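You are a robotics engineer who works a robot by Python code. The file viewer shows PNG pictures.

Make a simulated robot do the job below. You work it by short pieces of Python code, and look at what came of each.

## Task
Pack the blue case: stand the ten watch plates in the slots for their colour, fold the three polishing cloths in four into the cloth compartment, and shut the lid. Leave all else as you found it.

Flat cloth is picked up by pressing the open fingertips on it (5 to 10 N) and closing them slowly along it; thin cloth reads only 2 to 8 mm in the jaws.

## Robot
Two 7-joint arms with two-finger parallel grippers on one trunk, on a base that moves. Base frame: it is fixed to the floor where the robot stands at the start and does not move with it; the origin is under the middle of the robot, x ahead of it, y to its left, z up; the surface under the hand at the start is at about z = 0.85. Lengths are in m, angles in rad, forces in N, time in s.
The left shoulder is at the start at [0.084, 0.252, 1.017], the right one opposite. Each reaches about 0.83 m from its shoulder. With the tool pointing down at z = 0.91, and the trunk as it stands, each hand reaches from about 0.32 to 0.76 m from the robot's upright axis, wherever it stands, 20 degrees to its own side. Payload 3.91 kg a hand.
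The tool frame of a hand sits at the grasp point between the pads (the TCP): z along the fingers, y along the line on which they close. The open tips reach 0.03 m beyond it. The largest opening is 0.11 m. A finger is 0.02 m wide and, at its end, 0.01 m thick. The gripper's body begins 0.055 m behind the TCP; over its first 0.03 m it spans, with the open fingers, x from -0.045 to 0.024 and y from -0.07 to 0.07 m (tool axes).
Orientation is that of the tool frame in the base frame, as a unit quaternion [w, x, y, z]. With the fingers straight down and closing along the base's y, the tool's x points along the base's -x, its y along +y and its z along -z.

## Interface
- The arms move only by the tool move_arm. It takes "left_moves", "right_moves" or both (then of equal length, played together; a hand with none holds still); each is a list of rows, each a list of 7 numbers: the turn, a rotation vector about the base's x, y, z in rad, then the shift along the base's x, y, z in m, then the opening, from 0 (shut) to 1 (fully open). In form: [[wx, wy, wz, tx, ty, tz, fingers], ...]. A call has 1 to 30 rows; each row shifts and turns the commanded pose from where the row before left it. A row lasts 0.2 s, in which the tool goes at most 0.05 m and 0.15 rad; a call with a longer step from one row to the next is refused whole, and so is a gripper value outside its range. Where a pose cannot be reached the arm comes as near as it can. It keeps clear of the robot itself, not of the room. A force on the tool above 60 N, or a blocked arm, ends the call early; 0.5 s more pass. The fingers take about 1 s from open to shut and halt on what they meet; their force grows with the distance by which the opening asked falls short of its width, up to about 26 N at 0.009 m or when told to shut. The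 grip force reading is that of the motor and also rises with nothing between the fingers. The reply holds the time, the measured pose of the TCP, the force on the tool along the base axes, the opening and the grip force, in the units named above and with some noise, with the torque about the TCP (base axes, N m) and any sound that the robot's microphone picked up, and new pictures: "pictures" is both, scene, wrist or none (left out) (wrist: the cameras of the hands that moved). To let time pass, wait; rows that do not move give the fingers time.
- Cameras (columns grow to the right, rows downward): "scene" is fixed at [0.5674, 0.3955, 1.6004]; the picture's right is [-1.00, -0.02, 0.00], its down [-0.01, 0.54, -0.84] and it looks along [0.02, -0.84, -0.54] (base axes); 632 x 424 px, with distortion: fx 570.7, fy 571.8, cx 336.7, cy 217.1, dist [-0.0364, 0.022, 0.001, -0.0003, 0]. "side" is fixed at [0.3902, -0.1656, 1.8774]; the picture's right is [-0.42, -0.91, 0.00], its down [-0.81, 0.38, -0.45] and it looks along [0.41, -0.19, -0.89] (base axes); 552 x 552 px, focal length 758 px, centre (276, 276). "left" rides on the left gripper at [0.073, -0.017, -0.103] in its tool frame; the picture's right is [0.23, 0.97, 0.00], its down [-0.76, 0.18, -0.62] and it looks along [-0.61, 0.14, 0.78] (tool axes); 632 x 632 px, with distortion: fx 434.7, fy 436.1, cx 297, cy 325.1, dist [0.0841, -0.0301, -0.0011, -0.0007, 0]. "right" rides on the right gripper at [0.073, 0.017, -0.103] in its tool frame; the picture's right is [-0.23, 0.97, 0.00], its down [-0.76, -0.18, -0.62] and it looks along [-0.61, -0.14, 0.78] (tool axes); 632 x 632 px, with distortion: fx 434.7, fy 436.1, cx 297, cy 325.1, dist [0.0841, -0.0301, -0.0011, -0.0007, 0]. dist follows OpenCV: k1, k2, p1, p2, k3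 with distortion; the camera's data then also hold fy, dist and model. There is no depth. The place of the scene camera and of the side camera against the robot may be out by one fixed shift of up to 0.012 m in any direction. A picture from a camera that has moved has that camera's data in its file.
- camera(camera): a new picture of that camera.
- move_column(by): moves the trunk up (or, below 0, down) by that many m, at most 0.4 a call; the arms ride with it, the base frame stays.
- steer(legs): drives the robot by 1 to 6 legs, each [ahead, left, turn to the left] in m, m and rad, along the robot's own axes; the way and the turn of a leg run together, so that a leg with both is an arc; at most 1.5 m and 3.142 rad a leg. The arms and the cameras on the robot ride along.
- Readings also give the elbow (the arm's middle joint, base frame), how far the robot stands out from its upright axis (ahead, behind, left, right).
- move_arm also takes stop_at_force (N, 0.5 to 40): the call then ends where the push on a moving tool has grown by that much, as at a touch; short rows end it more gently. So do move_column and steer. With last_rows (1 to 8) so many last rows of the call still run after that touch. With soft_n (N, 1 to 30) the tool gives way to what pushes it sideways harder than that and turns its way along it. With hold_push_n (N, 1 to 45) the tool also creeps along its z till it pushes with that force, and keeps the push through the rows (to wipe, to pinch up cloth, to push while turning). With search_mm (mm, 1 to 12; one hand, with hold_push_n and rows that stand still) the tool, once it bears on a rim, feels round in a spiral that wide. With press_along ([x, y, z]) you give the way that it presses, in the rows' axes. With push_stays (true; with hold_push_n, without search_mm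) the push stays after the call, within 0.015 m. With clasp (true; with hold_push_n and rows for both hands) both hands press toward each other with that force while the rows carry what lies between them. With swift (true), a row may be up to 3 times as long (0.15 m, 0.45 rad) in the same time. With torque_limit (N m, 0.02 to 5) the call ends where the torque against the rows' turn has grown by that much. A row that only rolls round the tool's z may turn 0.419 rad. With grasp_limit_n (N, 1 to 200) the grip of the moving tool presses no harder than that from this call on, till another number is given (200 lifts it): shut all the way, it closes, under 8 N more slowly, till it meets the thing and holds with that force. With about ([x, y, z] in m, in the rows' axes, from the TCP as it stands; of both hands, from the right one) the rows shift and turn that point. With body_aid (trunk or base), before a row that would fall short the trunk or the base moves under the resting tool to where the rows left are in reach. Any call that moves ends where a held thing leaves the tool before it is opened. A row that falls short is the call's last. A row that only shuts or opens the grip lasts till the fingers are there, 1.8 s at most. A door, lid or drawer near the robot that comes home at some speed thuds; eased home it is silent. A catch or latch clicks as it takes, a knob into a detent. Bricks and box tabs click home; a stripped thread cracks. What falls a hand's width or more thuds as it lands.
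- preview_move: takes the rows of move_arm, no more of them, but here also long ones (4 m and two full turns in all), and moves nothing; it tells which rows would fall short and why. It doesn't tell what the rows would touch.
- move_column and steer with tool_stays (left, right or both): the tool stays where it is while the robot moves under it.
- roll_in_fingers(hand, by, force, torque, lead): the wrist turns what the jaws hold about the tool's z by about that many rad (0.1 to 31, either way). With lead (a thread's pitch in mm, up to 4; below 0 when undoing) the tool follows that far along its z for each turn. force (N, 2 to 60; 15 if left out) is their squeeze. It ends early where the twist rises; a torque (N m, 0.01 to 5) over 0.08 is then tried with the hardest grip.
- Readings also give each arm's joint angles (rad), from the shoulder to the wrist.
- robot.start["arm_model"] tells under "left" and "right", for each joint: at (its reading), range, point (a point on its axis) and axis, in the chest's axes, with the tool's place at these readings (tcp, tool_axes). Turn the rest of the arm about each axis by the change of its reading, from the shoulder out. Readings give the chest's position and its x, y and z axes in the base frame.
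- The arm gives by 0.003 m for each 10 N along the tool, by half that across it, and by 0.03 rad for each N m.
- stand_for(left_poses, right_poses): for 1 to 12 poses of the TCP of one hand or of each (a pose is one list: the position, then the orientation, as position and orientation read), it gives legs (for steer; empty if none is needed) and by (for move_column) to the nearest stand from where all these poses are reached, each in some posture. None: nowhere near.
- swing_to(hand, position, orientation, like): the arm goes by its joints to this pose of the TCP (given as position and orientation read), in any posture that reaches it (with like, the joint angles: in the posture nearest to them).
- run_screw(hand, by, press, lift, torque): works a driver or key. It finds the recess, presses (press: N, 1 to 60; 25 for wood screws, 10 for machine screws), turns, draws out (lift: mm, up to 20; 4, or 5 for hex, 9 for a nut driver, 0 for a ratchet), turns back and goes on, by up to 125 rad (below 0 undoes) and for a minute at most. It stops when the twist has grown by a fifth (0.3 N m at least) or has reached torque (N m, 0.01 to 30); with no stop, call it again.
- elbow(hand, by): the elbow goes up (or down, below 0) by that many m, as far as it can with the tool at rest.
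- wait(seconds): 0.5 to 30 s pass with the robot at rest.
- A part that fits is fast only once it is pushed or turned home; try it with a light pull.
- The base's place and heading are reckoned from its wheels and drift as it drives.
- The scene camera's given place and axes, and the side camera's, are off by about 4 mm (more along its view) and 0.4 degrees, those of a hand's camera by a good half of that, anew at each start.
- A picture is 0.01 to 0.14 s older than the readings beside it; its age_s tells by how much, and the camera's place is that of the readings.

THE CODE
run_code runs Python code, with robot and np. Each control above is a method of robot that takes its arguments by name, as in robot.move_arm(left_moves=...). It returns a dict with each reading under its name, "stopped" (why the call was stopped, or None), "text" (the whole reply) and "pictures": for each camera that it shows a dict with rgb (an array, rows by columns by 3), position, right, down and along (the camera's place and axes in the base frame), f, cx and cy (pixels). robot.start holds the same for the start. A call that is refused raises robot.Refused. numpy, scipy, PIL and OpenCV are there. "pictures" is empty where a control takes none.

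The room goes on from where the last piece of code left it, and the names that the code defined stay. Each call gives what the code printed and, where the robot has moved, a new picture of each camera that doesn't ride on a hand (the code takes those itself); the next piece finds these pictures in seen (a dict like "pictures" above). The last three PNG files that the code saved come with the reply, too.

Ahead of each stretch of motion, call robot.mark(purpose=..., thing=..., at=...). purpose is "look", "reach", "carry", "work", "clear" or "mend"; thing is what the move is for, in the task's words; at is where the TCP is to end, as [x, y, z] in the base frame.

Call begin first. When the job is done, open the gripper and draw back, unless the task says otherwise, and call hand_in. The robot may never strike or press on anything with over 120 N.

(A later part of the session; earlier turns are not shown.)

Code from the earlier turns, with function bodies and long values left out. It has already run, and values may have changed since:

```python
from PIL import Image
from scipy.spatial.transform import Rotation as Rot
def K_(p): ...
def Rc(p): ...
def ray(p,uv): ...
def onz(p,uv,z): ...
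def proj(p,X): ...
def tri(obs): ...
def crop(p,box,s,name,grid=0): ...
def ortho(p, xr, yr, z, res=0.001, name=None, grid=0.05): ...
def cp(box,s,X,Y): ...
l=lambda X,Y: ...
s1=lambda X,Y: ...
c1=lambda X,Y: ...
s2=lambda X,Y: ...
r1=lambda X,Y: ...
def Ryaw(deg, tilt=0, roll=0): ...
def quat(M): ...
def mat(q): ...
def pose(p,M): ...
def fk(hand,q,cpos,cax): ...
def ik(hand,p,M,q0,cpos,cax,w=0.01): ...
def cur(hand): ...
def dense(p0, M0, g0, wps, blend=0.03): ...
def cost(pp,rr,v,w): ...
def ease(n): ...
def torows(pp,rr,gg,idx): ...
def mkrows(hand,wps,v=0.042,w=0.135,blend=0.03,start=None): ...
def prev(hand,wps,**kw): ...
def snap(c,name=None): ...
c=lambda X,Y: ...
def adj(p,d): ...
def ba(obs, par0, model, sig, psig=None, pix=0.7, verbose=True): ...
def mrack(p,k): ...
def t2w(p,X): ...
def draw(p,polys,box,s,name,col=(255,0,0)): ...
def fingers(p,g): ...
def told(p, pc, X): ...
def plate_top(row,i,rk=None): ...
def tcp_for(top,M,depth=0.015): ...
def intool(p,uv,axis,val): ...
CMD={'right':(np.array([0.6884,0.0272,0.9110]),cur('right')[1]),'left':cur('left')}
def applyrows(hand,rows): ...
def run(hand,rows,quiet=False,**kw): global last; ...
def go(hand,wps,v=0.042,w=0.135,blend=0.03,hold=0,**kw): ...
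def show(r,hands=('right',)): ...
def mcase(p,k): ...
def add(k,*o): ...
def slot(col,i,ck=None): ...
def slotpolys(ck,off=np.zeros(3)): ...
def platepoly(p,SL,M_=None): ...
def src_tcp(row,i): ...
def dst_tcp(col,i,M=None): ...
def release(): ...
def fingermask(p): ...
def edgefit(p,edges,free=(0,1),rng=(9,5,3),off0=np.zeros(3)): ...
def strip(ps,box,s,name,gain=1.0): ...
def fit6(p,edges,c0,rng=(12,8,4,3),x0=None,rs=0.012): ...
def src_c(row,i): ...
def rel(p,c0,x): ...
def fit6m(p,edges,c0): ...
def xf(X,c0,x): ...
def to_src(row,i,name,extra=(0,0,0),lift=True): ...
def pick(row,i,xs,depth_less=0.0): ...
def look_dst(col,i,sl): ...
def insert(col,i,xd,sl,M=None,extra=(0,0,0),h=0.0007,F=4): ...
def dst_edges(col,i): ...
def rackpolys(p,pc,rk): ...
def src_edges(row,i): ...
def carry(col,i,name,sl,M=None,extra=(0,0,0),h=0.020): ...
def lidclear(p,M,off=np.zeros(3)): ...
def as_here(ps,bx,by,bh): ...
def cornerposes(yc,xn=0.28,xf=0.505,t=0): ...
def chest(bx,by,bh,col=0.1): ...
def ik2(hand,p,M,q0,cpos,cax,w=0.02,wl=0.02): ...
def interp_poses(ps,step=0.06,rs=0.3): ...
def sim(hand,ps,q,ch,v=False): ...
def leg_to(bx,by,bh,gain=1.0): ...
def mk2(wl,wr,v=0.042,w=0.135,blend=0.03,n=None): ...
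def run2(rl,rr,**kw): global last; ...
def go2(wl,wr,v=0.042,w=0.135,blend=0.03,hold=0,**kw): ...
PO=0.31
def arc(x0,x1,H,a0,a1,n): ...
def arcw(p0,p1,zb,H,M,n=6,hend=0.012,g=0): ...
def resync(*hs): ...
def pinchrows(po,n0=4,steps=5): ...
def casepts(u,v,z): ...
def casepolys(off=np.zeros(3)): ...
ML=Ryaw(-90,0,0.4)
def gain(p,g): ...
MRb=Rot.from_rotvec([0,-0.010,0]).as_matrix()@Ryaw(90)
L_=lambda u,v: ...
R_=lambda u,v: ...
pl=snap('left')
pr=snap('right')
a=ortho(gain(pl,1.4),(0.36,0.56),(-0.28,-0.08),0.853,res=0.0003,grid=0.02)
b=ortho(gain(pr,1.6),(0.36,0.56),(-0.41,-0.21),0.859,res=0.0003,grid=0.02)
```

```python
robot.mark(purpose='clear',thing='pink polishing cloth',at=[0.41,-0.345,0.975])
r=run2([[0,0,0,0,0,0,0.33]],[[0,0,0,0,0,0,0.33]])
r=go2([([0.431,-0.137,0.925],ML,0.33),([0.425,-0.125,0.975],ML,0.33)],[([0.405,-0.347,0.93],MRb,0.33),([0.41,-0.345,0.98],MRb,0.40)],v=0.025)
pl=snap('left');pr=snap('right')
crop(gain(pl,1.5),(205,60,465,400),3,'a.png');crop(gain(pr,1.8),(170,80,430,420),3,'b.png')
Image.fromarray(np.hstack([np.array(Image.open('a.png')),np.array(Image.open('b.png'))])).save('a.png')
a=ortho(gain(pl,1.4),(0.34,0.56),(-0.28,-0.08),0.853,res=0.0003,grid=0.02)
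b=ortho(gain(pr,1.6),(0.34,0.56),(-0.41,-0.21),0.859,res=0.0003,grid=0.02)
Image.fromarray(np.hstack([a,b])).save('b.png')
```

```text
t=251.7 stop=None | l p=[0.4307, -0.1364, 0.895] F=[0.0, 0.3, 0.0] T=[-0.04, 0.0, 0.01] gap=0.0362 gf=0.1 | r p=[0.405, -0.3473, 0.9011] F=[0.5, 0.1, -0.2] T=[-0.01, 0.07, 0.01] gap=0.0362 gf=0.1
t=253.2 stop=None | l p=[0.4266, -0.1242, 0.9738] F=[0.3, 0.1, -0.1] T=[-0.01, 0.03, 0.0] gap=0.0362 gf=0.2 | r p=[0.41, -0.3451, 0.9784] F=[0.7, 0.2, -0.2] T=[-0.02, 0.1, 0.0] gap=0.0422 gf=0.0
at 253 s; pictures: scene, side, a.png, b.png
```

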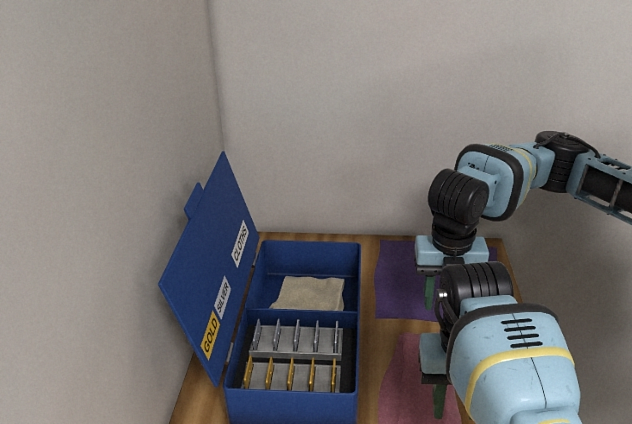

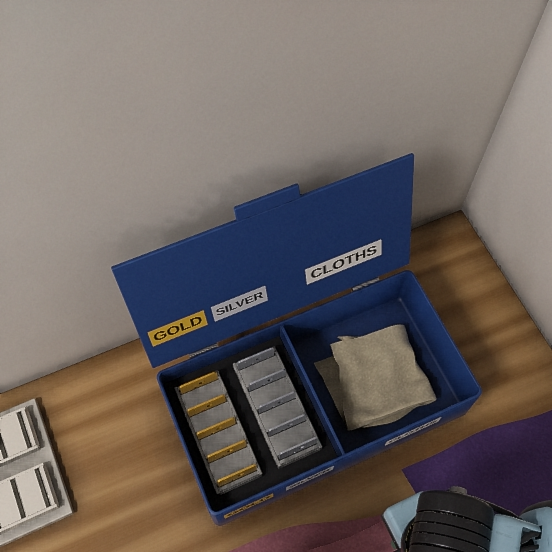

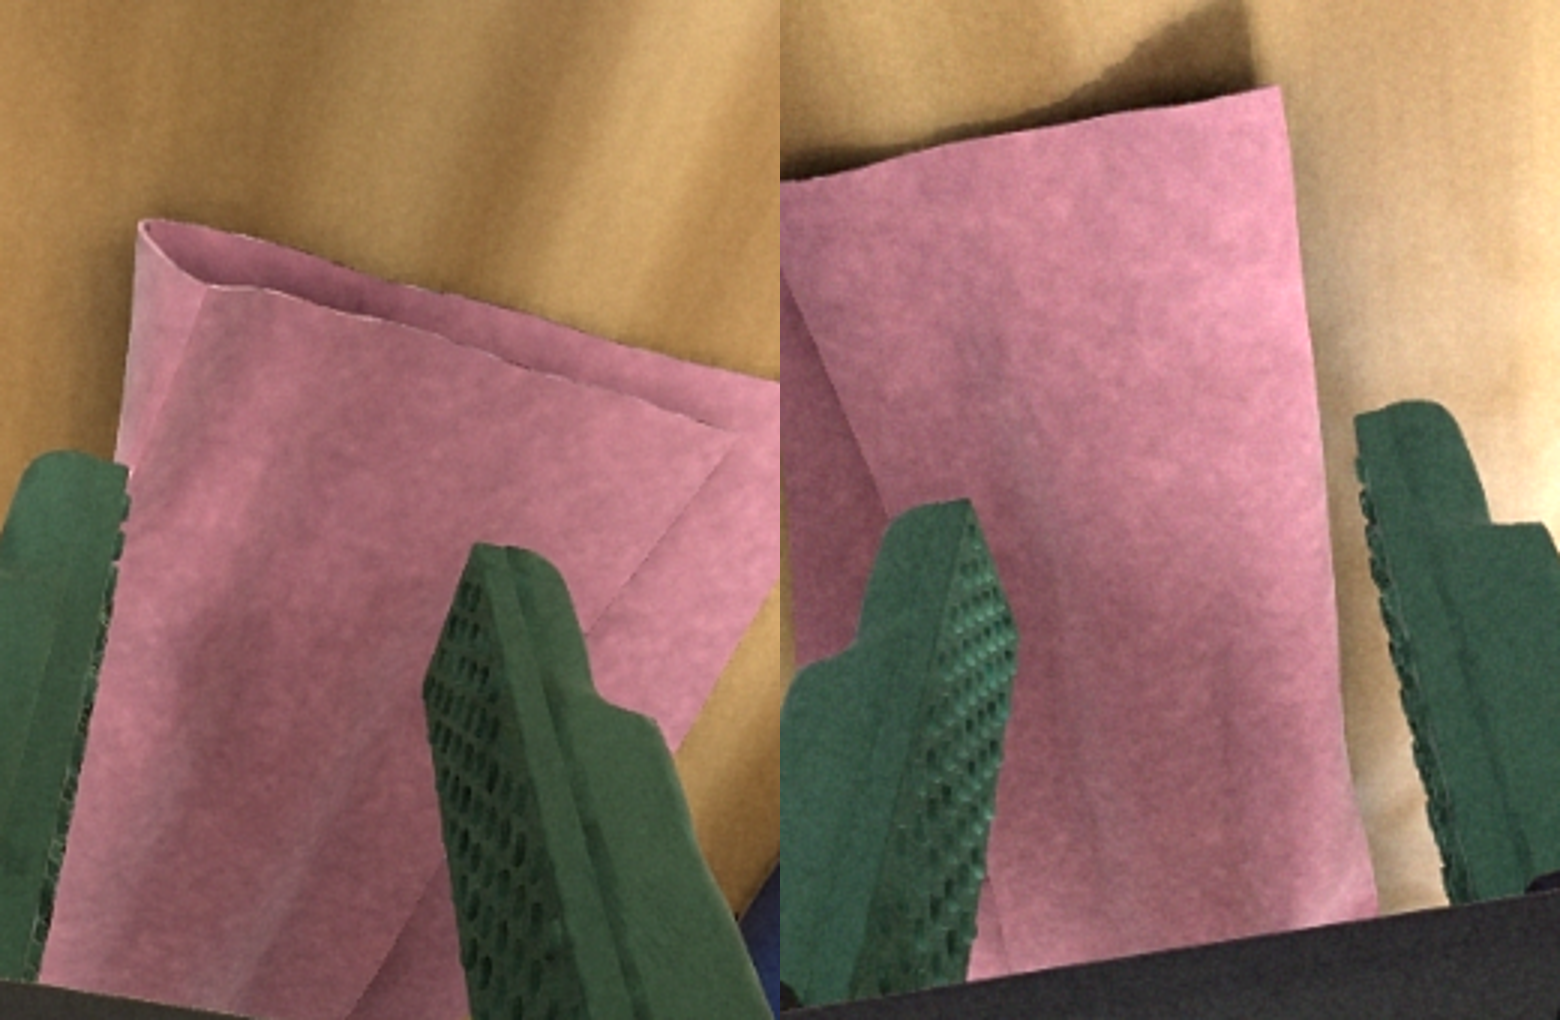

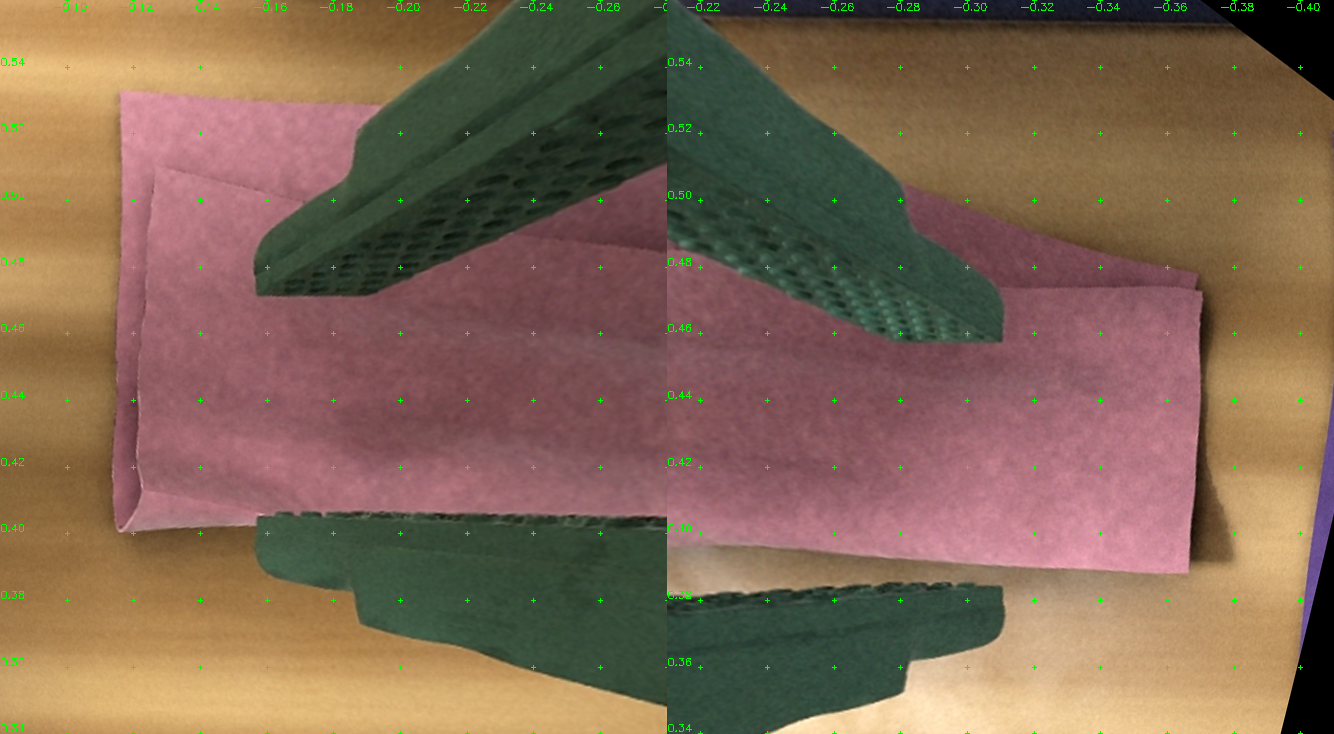

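```python
robot.mark(purpose='mend',thing='pink polishing cloth',at=[0.4495,-0.348,0.889])
r=go2([([0.478,-0.147,0.925],ML,PO),([0.4805,-0.149,0.890],ML,PO)],[([0.447,-0.348,0.932],MRb,PO),([0.4495,-0.348,0.897],MRb,PO)],v=0.03,hold=1)
pl=snap('left');pr=snap('right')
a=ortho(gain(pl,1.4),(0.36,0.56),(-0.26,-0.08),0.854,res=0.0003,grid=0.02)
b=ortho(gain(pr,1.6),(0.36,0.56),(-0.41,-0.23),0.861,res=0.0003,grid=0.02)
Image.fromarray(np.hstack([a,b])).save('b.png')
```

```text
t=254.6 stop=None | l p=[0.4817, -0.1486, 0.8889] F=[0.1, 0.2, 0.0] T=[-0.04, 0.01, 0.01] gap=0.0333 gf=0.0 | r p=[0.4496, -0.3481, 0.8947] F=[0.3, 0.1, 0.1] T=[0.0, 0.05, 0.01] gap=0.0342 gf=0.1
at 255 s; pictures: scene, side, b.png
```

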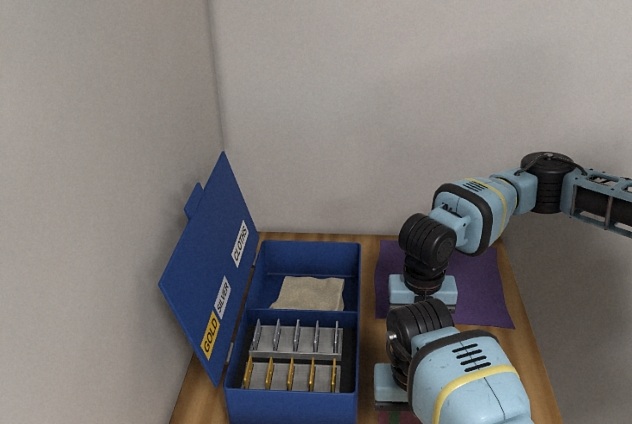

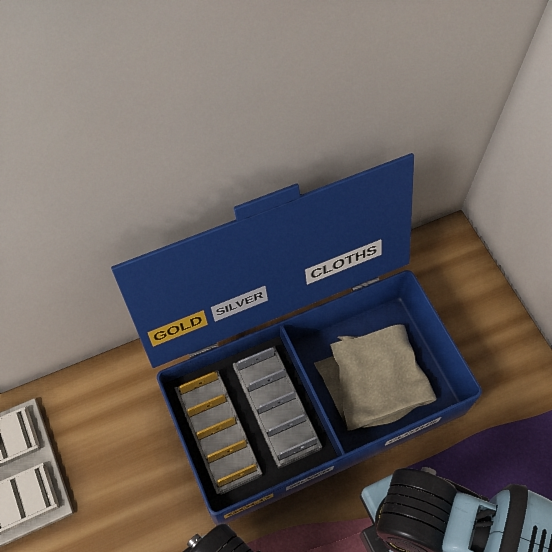

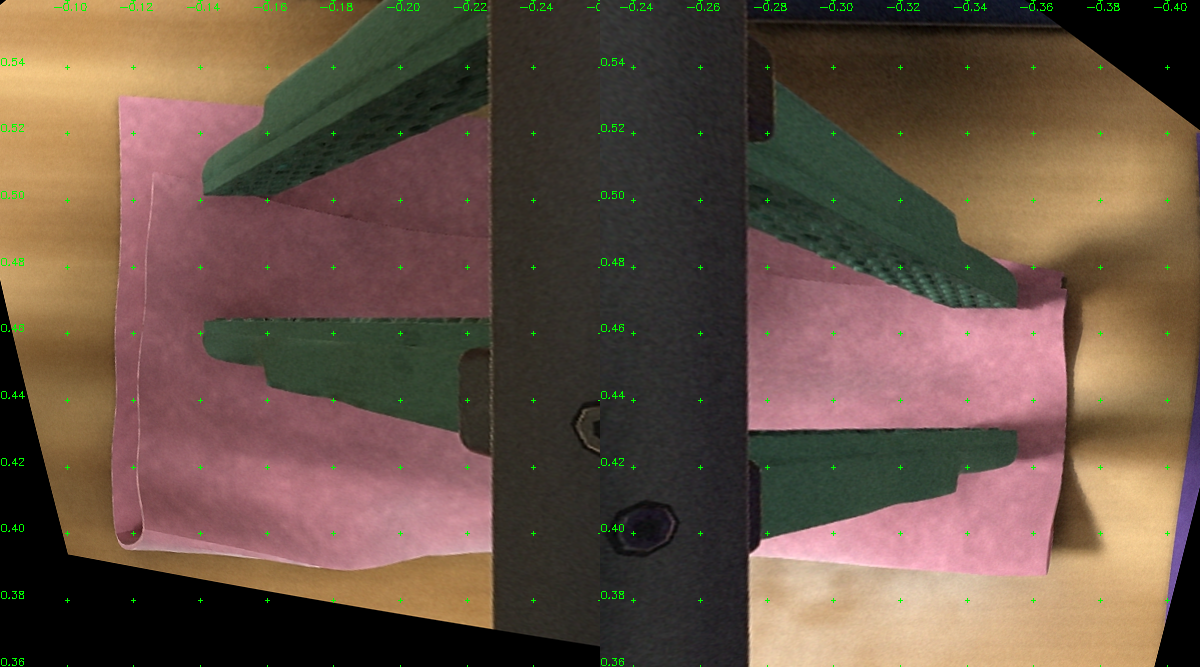

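```python
r=run2([[0,0,0,-0.007,0.002,-0.003,PO]]+[[0,0,0,0,0,0,PO]]*5,[[0,0,0,-0.002,0,-0.003,PO]]+[[0,0,0,0,0,0,PO]]*5,hold_push_n=7)
pl=snap('left');pr=snap('right')
a=ortho(gain(pl,1.4),(0.36,0.56),(-0.26,-0.08),0.854,res=0.0003,grid=0.02)
b=ortho(gain(pr,1.6),(0.36,0.56),(-0.41,-0.23),0.861,res=0.0003,grid=0.02)
Image.fromarray(np.hstack([a,b])).save('b.png')
```

```text
t=256.1 stop=None | l p=[0.4745, -0.1465, 0.8814] F=[0.7, 0.2, 7.5] T=[0.02, -0.04, 0.01] gap=0.0333 gf=0.1 | r p=[0.447, -0.3479, 0.8897] F=[1.8, -0.1, 5.7] T=[-0.04, 0.13, 0.02] gap=0.0342 gf=0.0
at 256 s; pictures: scene, side, b.png
```

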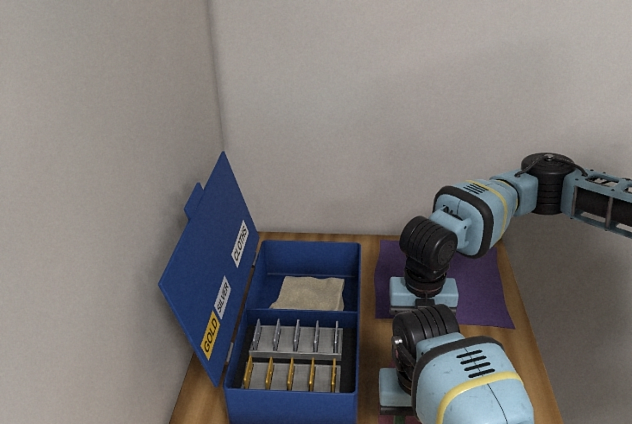

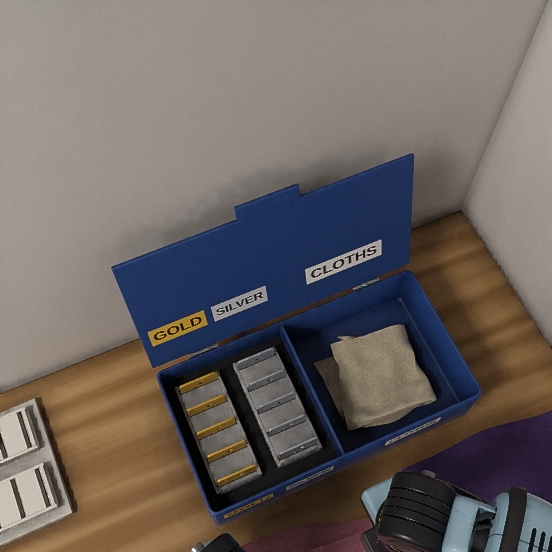

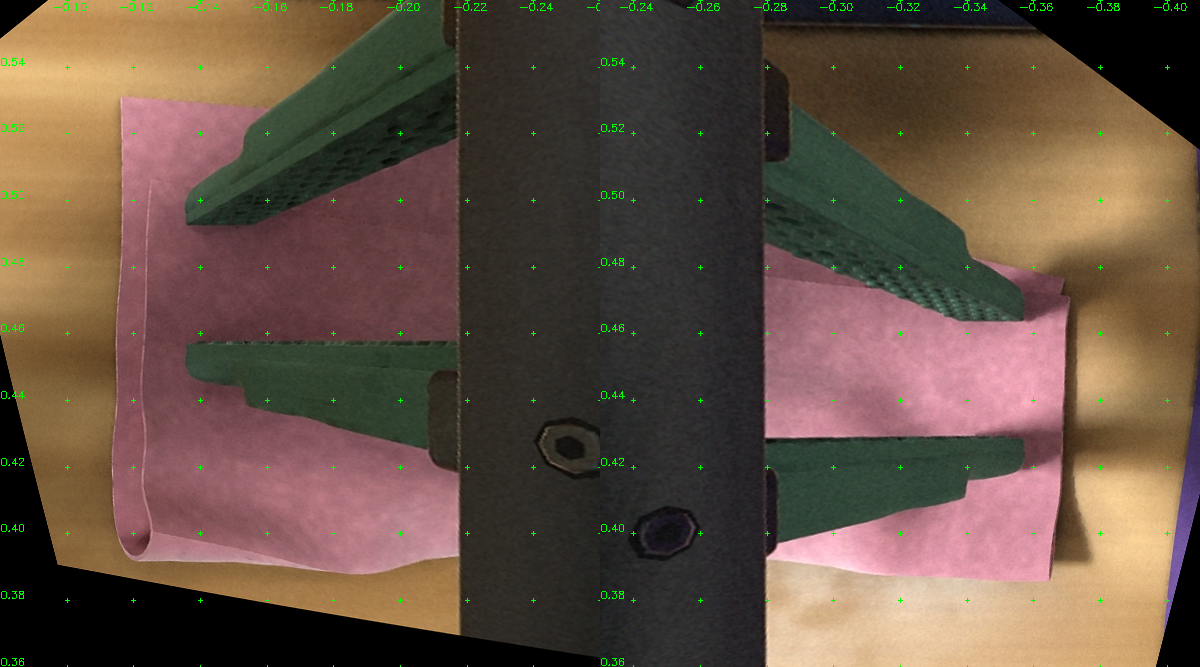

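```python
r=run2([[0,0,0,0,0,0,PO]]*4,[[0,0.028,0,0.0008,0,-0.0007,PO]]+[[0,0,0,0,0,0,PO]]*3,hold_push_n=7)
print(r['right_mean force'])
```

```text
t=257.0 stop=None | l p=[0.4744, -0.1465, 0.8814] F=[1.5, 0.1, 6.7] T=[-0.01, -0.01, 0.0] gap=0.0333 gf=0.1 | r p=[0.4481, -0.348, 0.8895] F=[0.0, -0.6, 7.2] T=[-0.06, 0.04, 0.01] gap=0.0342 gf=0.2
[-0.04, -0.59, 7.17]
at 257 s; pictures: scene, side
```

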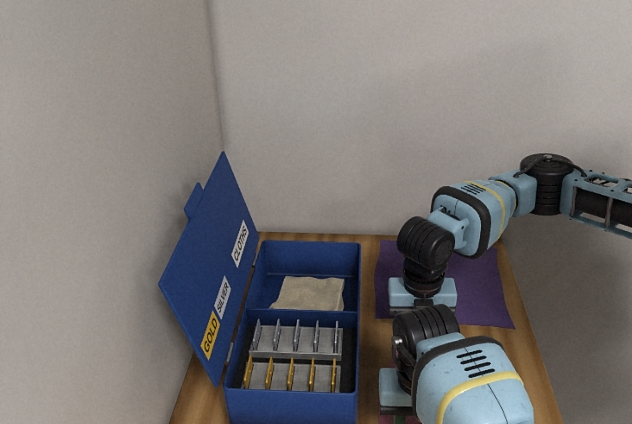

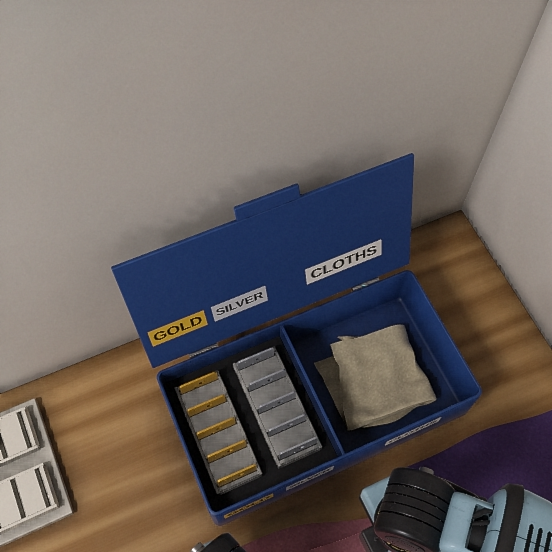

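```python
cl=[[0,0,0,0,0,0,g] for g in (0.22,0.13,0.0)]
r=run2(cl,[list(c_) for c_ in cl],hold_push_n=7)
for h in('left','right'): CMD[h]=(cur(h)[0]-[0,0,0.002],CMD[h][1])
r=run2([[0,0,0,0,0,0.002,0]]*2,[[0,0,0,0,0,0.002,0]]*2)
r=go2([([0.470,-0.146,0.925],ML,0)],[([0.450,-0.350,0.931],MRb,0)],v=0.02)
pl=snap('left');pr=snap('right')
crop(gain(pl,1.5),(170,90,450,350),3,'a.png');crop(gain(pr,1.8),(170,90,450,350),3,'b.png')
Image.fromarray(np.hstack([np.array(Image.open('a.png')),np.array(Image.open('b.png'))])).save('a.png')
import os; os.remove('b.png')
```

```text
t=258.7 stop=None | l p=[0.4741, -0.1465, 0.8814] F=[1.1, 0.0, 8.4] T=[0.01, -0.02, 0.0] gap=0.0022 gf=26.2 | r p=[0.4482, -0.3479, 0.8893] F=[-0.3, 1.5, 6.8] T=[0.01, 0.05, 0.02] gap=0.0035 gf=26.3
t=259.3 stop=None | l p=[0.4741, -0.1466, 0.8819] F=[0.3, 0.0, 1.3] T=[-0.03, 0.0, 0.0] gap=0.0022 gf=25.9 | r p=[0.4485, -0.3482, 0.8898] F=[0.4, 0.8, 1.0] T=[-0.01, 0.06, 0.01] gap=0.0035 gf=26.0
t=260.6 stop=None | l p=[0.4704, -0.1458, 0.9235] F=[0.3, 0.1, -0.3] T=[-0.03, 0.04, 0.01] gap=0.0022 gf=25.8 | r p=[0.4494, -0.3505, 0.9297] F=[0.5, 0.2, -0.3] T=[0.0, 0.09, 0.01] gap=0.0035 gf=26.4
at 261 s; pictures: scene, side, a.png
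```

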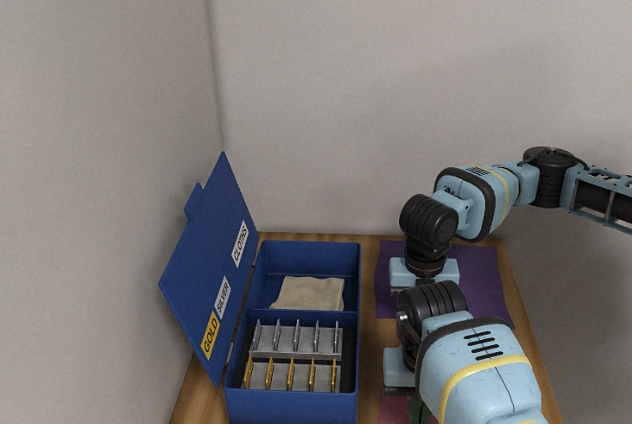

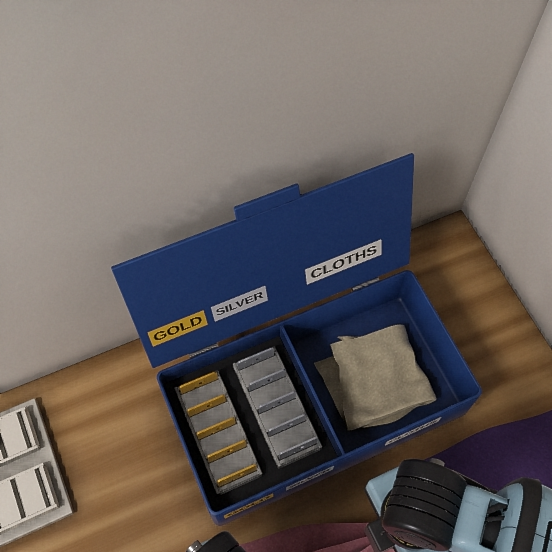

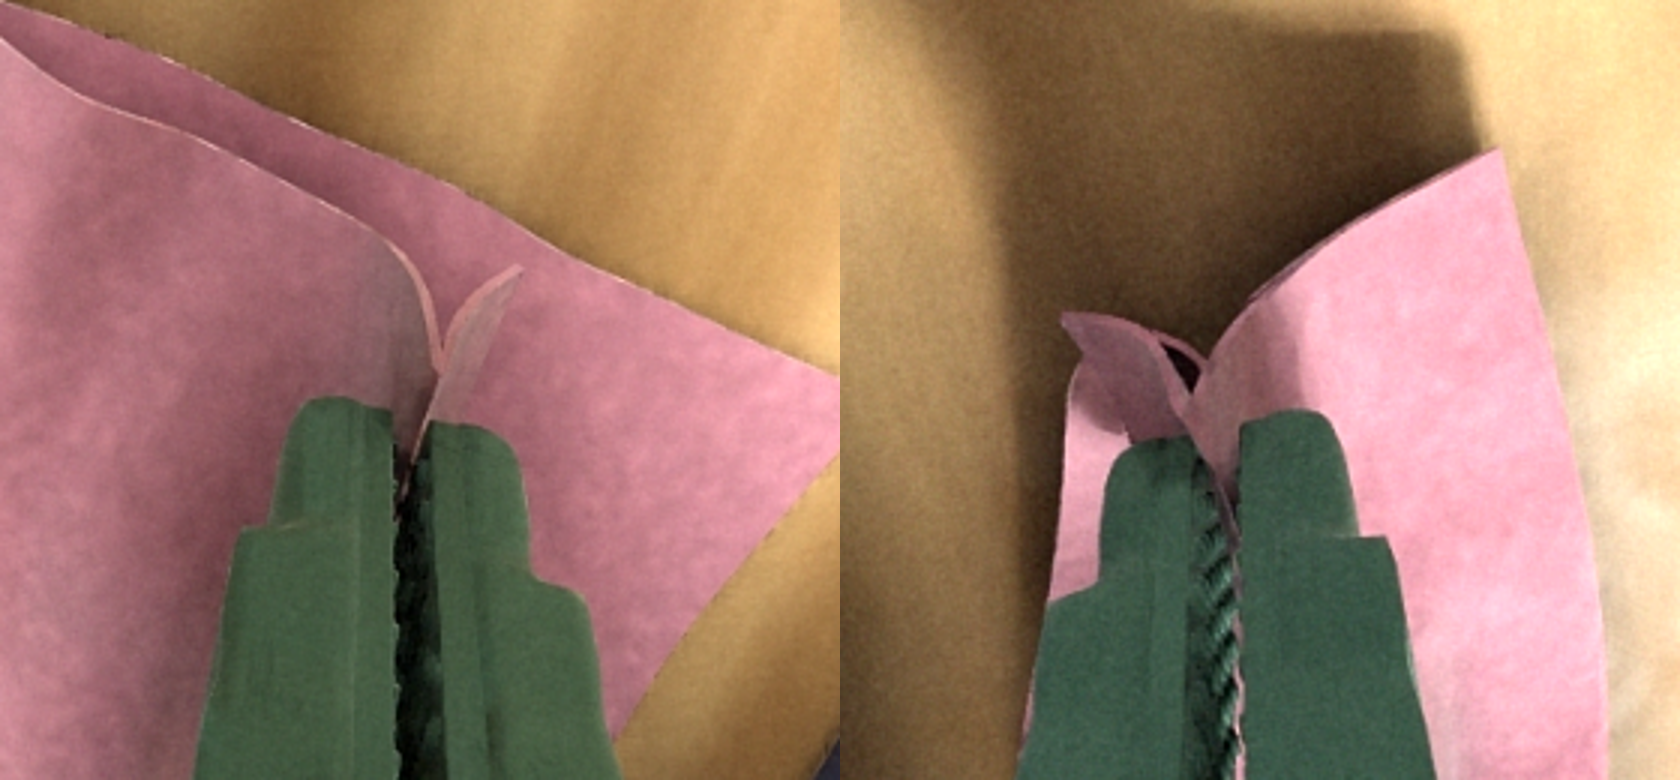

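```python
robot.mark(purpose='mend',thing='pink polishing cloth',at=[0.455,-0.349,0.90])
r=go2([([0.474,-0.146,0.905],ML,0)],[([0.462,-0.350,0.897],MRb,0)],v=0.016)
r=go('right',[([0.462,-0.350,0.897],MRb,0.33)])
r=go('right',[([0.459,-0.350,0.908],MRb,0.33)],hold=1)
pr=snap('right')
crop(gain(pr,1.8),(150,120,480,380),3,'a.png')
b=ortho(gain(pr,1.6),(0.36,0.56),(-0.41,-0.23),0.861,res=0.0003,grid=0.02,name='b.png')
```

```text
t=262.0 stop=None | l p=[0.4743, -0.1462, 0.9034] F=[0.1, 0.1, 0.0] T=[-0.04, 0.01, 0.01] gap=0.0022 gf=25.6 | r p=[0.4615, -0.3508, 0.8951] F=[0.3, 0.3, 0.1] T=[-0.02, 0.08, 0.01] gap=0.0035 gf=25.8
t=262.7 stop=None | r p=[0.4616, -0.3508, 0.8951] F=[0.4, 0.2, -0.1] T=[-0.03, 0.07, 0.0] gap=0.0365 gf=0.1
t=263.6 stop=None | r p=[0.4583, -0.3508, 0.906] F=[0.4, 0.2, 0.0] T=[-0.02, 0.06, 0.0] gap=0.0365 gf=0.1
at 264 s; pictures: scene, side, a.png, b.png
```

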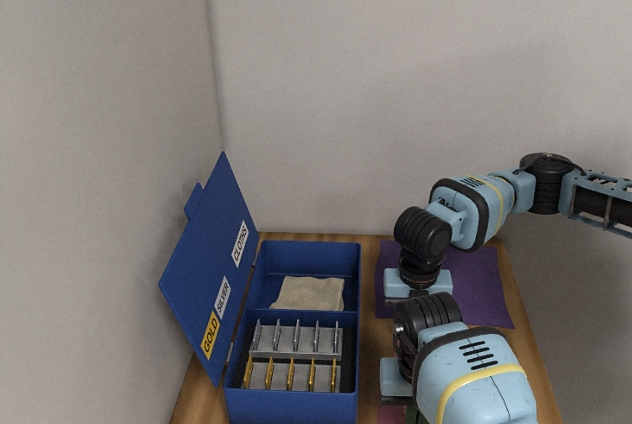

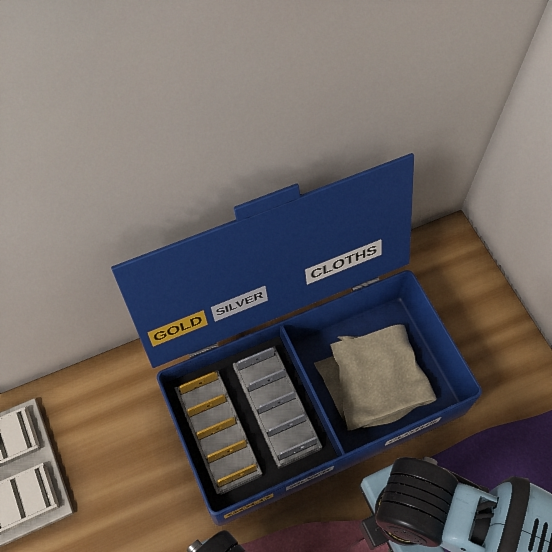

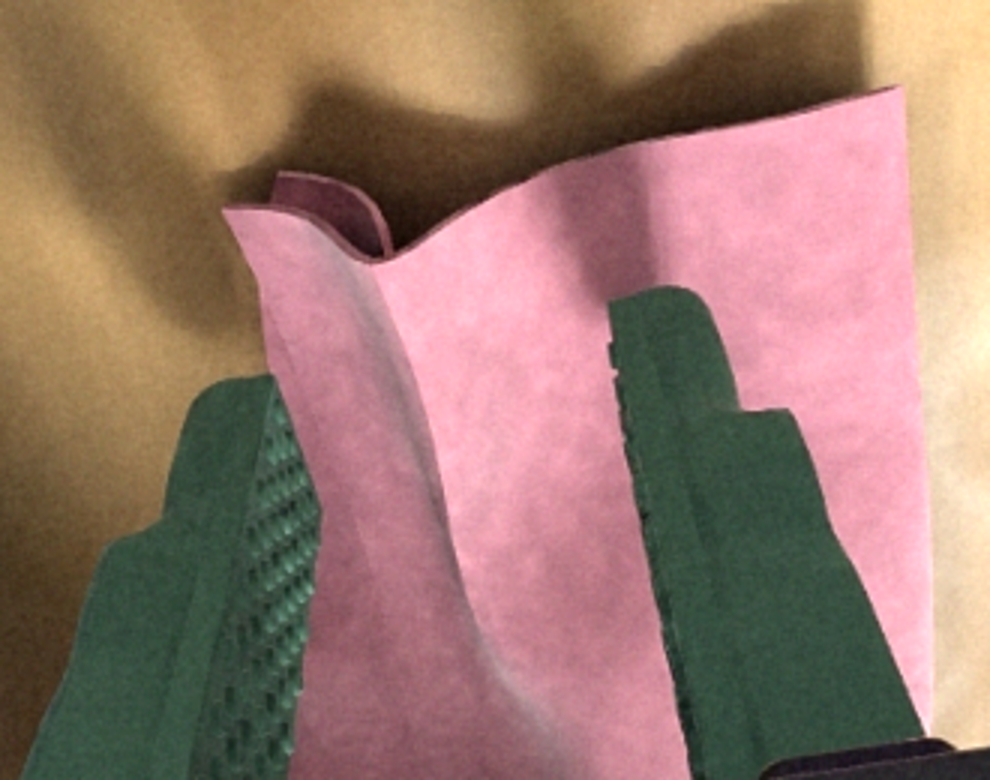

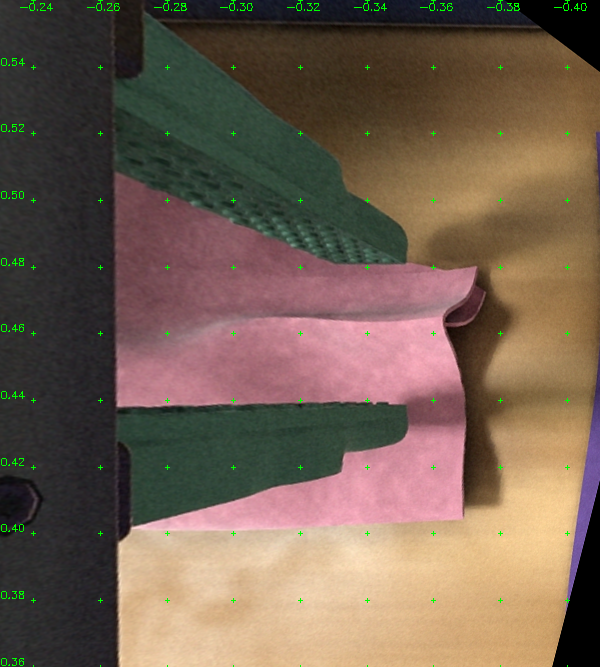

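```python
MRc=Rot.from_rotvec([0,0.020,0]).as_matrix()@Ryaw(90)
r=go('right',[([0.457,-0.350,0.918],MRb,0.33),([0.441,-0.349,0.916],MRc,PO),([0.442,-0.349,0.895],MRc,PO)],v=0.014,blend=0.008)
r=run('right',[[0,0,0,0,0,0,PO]]*5,hold_push_n=7)
pr=snap('right')
crop(gain(pr,1.8),(150,120,480,380),3,'a.png')
b=ortho(gain(pr,1.6),(0.36,0.56),(-0.41,-0.23),0.861,res=0.0003,grid=0.02,name='b.png')
```

```text
t=264.9 stop=None | r p=[0.4418, -0.3496, 0.8935] F=[0.1, 0.1, 0.2] T=[0.0, 0.01, 0.01] gap=0.0336 gf=0.0
resync [0.0003 0.0003 0.0047]
t=266.1 stop=None | r p=[0.4417, -0.3493, 0.8903] F=[-0.3, -0.1, 7.6] T=[-0.07, 0.09, 0.01] gap=0.0336 gf=0.1
at 266 s; pictures: scene, side, a.png, b.png
```

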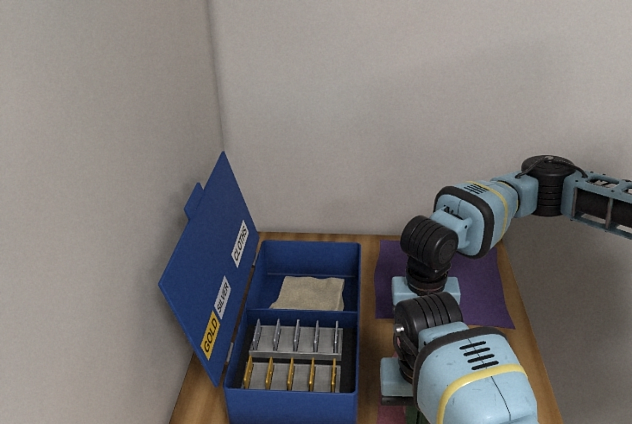

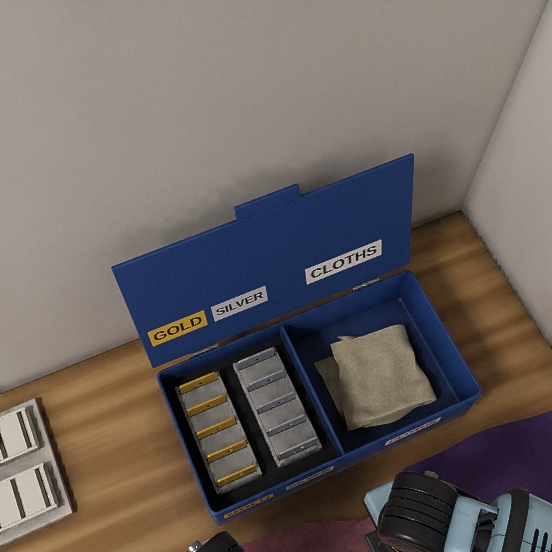

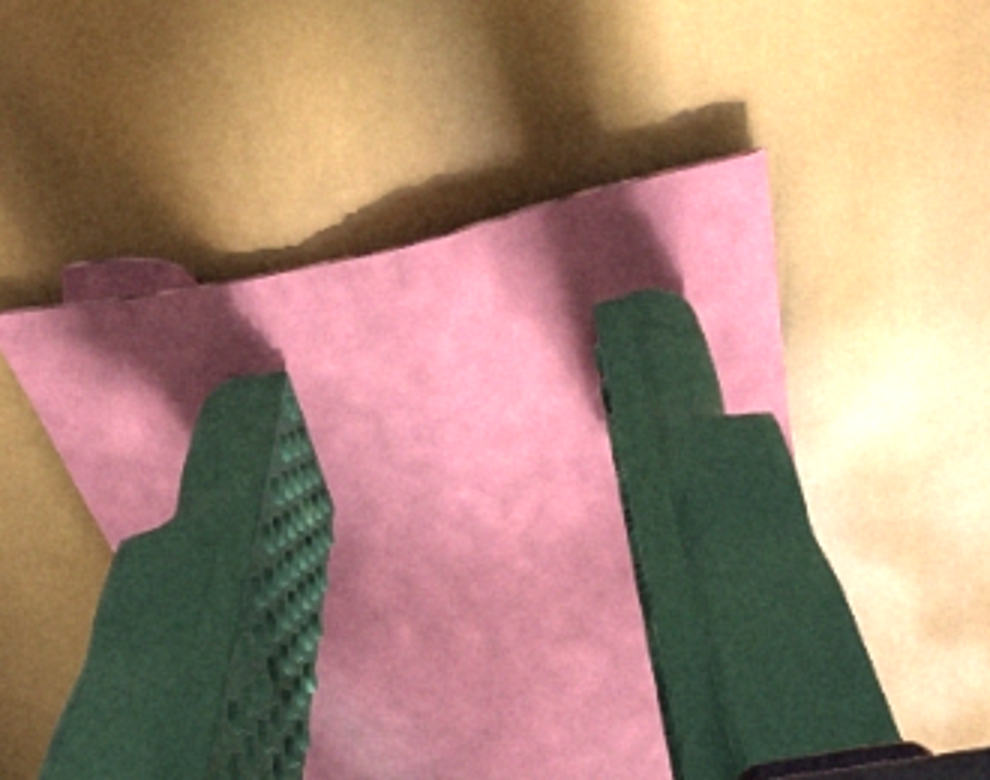

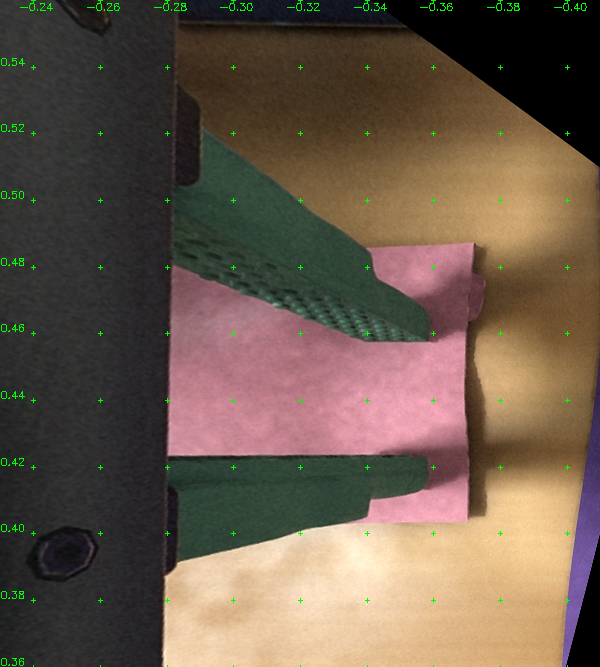

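```python
cl=[[0,0,0,0,0,0,g] for g in (0.22,0.13,0.0)]
r=run('right',cl,hold_push_n=6)
CMD['right']=(cur('right')[0]-[0,0,0.002],CMD['right'][1])
r=go('right',[([0.443,-0.350,0.897],MRc,0),([0.446,-0.350,0.915],MRb,0)],v=0.012)
pr=snap('right')
crop(gain(pr,1.8),(150,120,480,380),3,'a.png')
```

```text
resync [ 0.     -0.0006 -0.0002]
t=267.7 stop=None | r p=[0.4417, -0.3487, 0.8905] F=[0.0, 0.1, 5.9] T=[-0.02, 0.09, 0.0] gap=0.0026 gf=26.5
t=268.8 stop=None | r p=[0.4455, -0.3503, 0.9146] F=[0.1, 0.1, -0.1] T=[0.0, 0.03, 0.0] gap=0.0022 gf=25.9
at 269 s; pictures: scene, side, a.png
```

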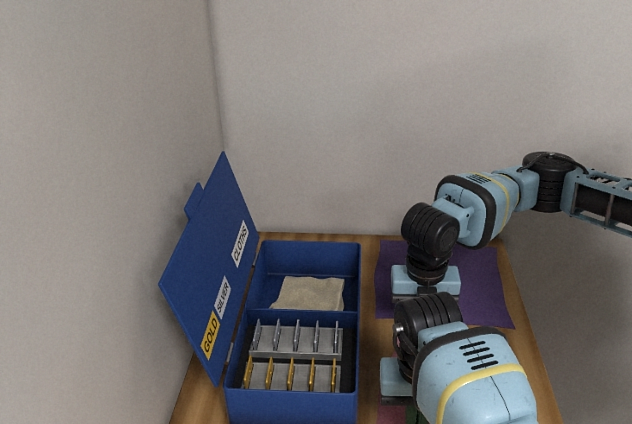

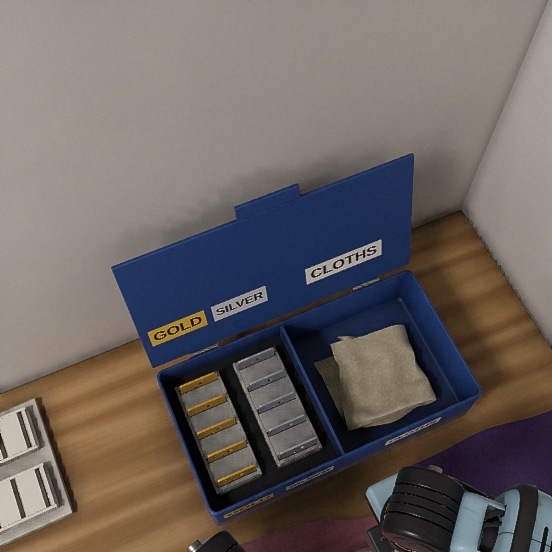

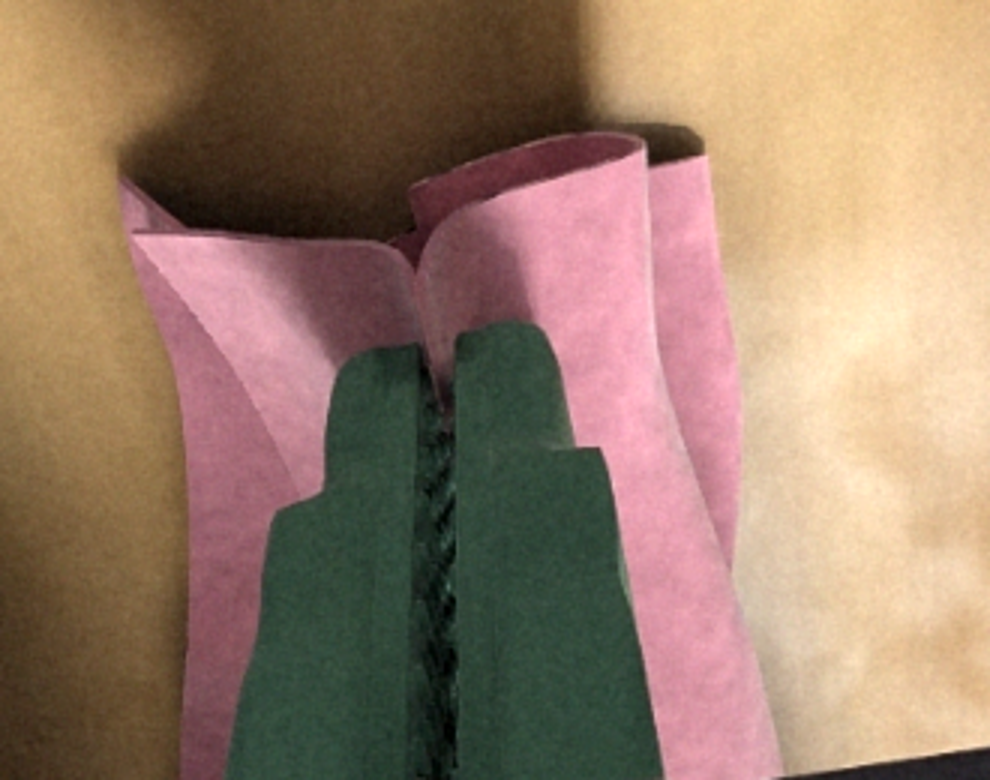

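```python
robot.mark(purpose='mend',thing='pink polishing cloth',at=[0.462,-0.352,1.062])
r=go2([([0.455,-0.145,0.96],ML,0),([0.462,-0.144,1.074],ML,0)],[([0.440,-0.351,0.955],MRb,0),([0.462,-0.352,1.062],MRb,0)],v=0.025,hold=2)
pl=snap('left');pr=snap('right')
crop(gain(pl,1.5),(200,20,460,300),3,'a.png');crop(gain(pr,1.8),(170,20,430,300),3,'b.png')
Image.fromarray(np.hstack([np.array(Image.open('a.png')),np.array(Image.open('b.png'))])).save('a.png')
a=ortho(gain(pl,1.4),(0.38,0.56),(-0.28,-0.08),0.853,res=0.0003,grid=0.02)
b=ortho(gain(pr,1.6),(0.38,0.56),(-0.41,-0.21),0.859,res=0.0003,grid=0.02)
Image.fromarray(np.hstack([a,b])).save('b.png')
```

```text
t=271.1 stop=None | l p=[0.462, -0.1441, 1.0726] F=[0.0, -0.1, -0.1] T=[-0.06, 0.0, 0.0] gap=0.0022 gf=26.1 | r p=[0.4614, -0.3522, 1.0614] F=[0.3, 0.7, -0.2] T=[-0.02, 0.05, 0.0] gap=0.0022 gf=25.5
at 271 s; pictures: scene, side, a.png, b.png
```

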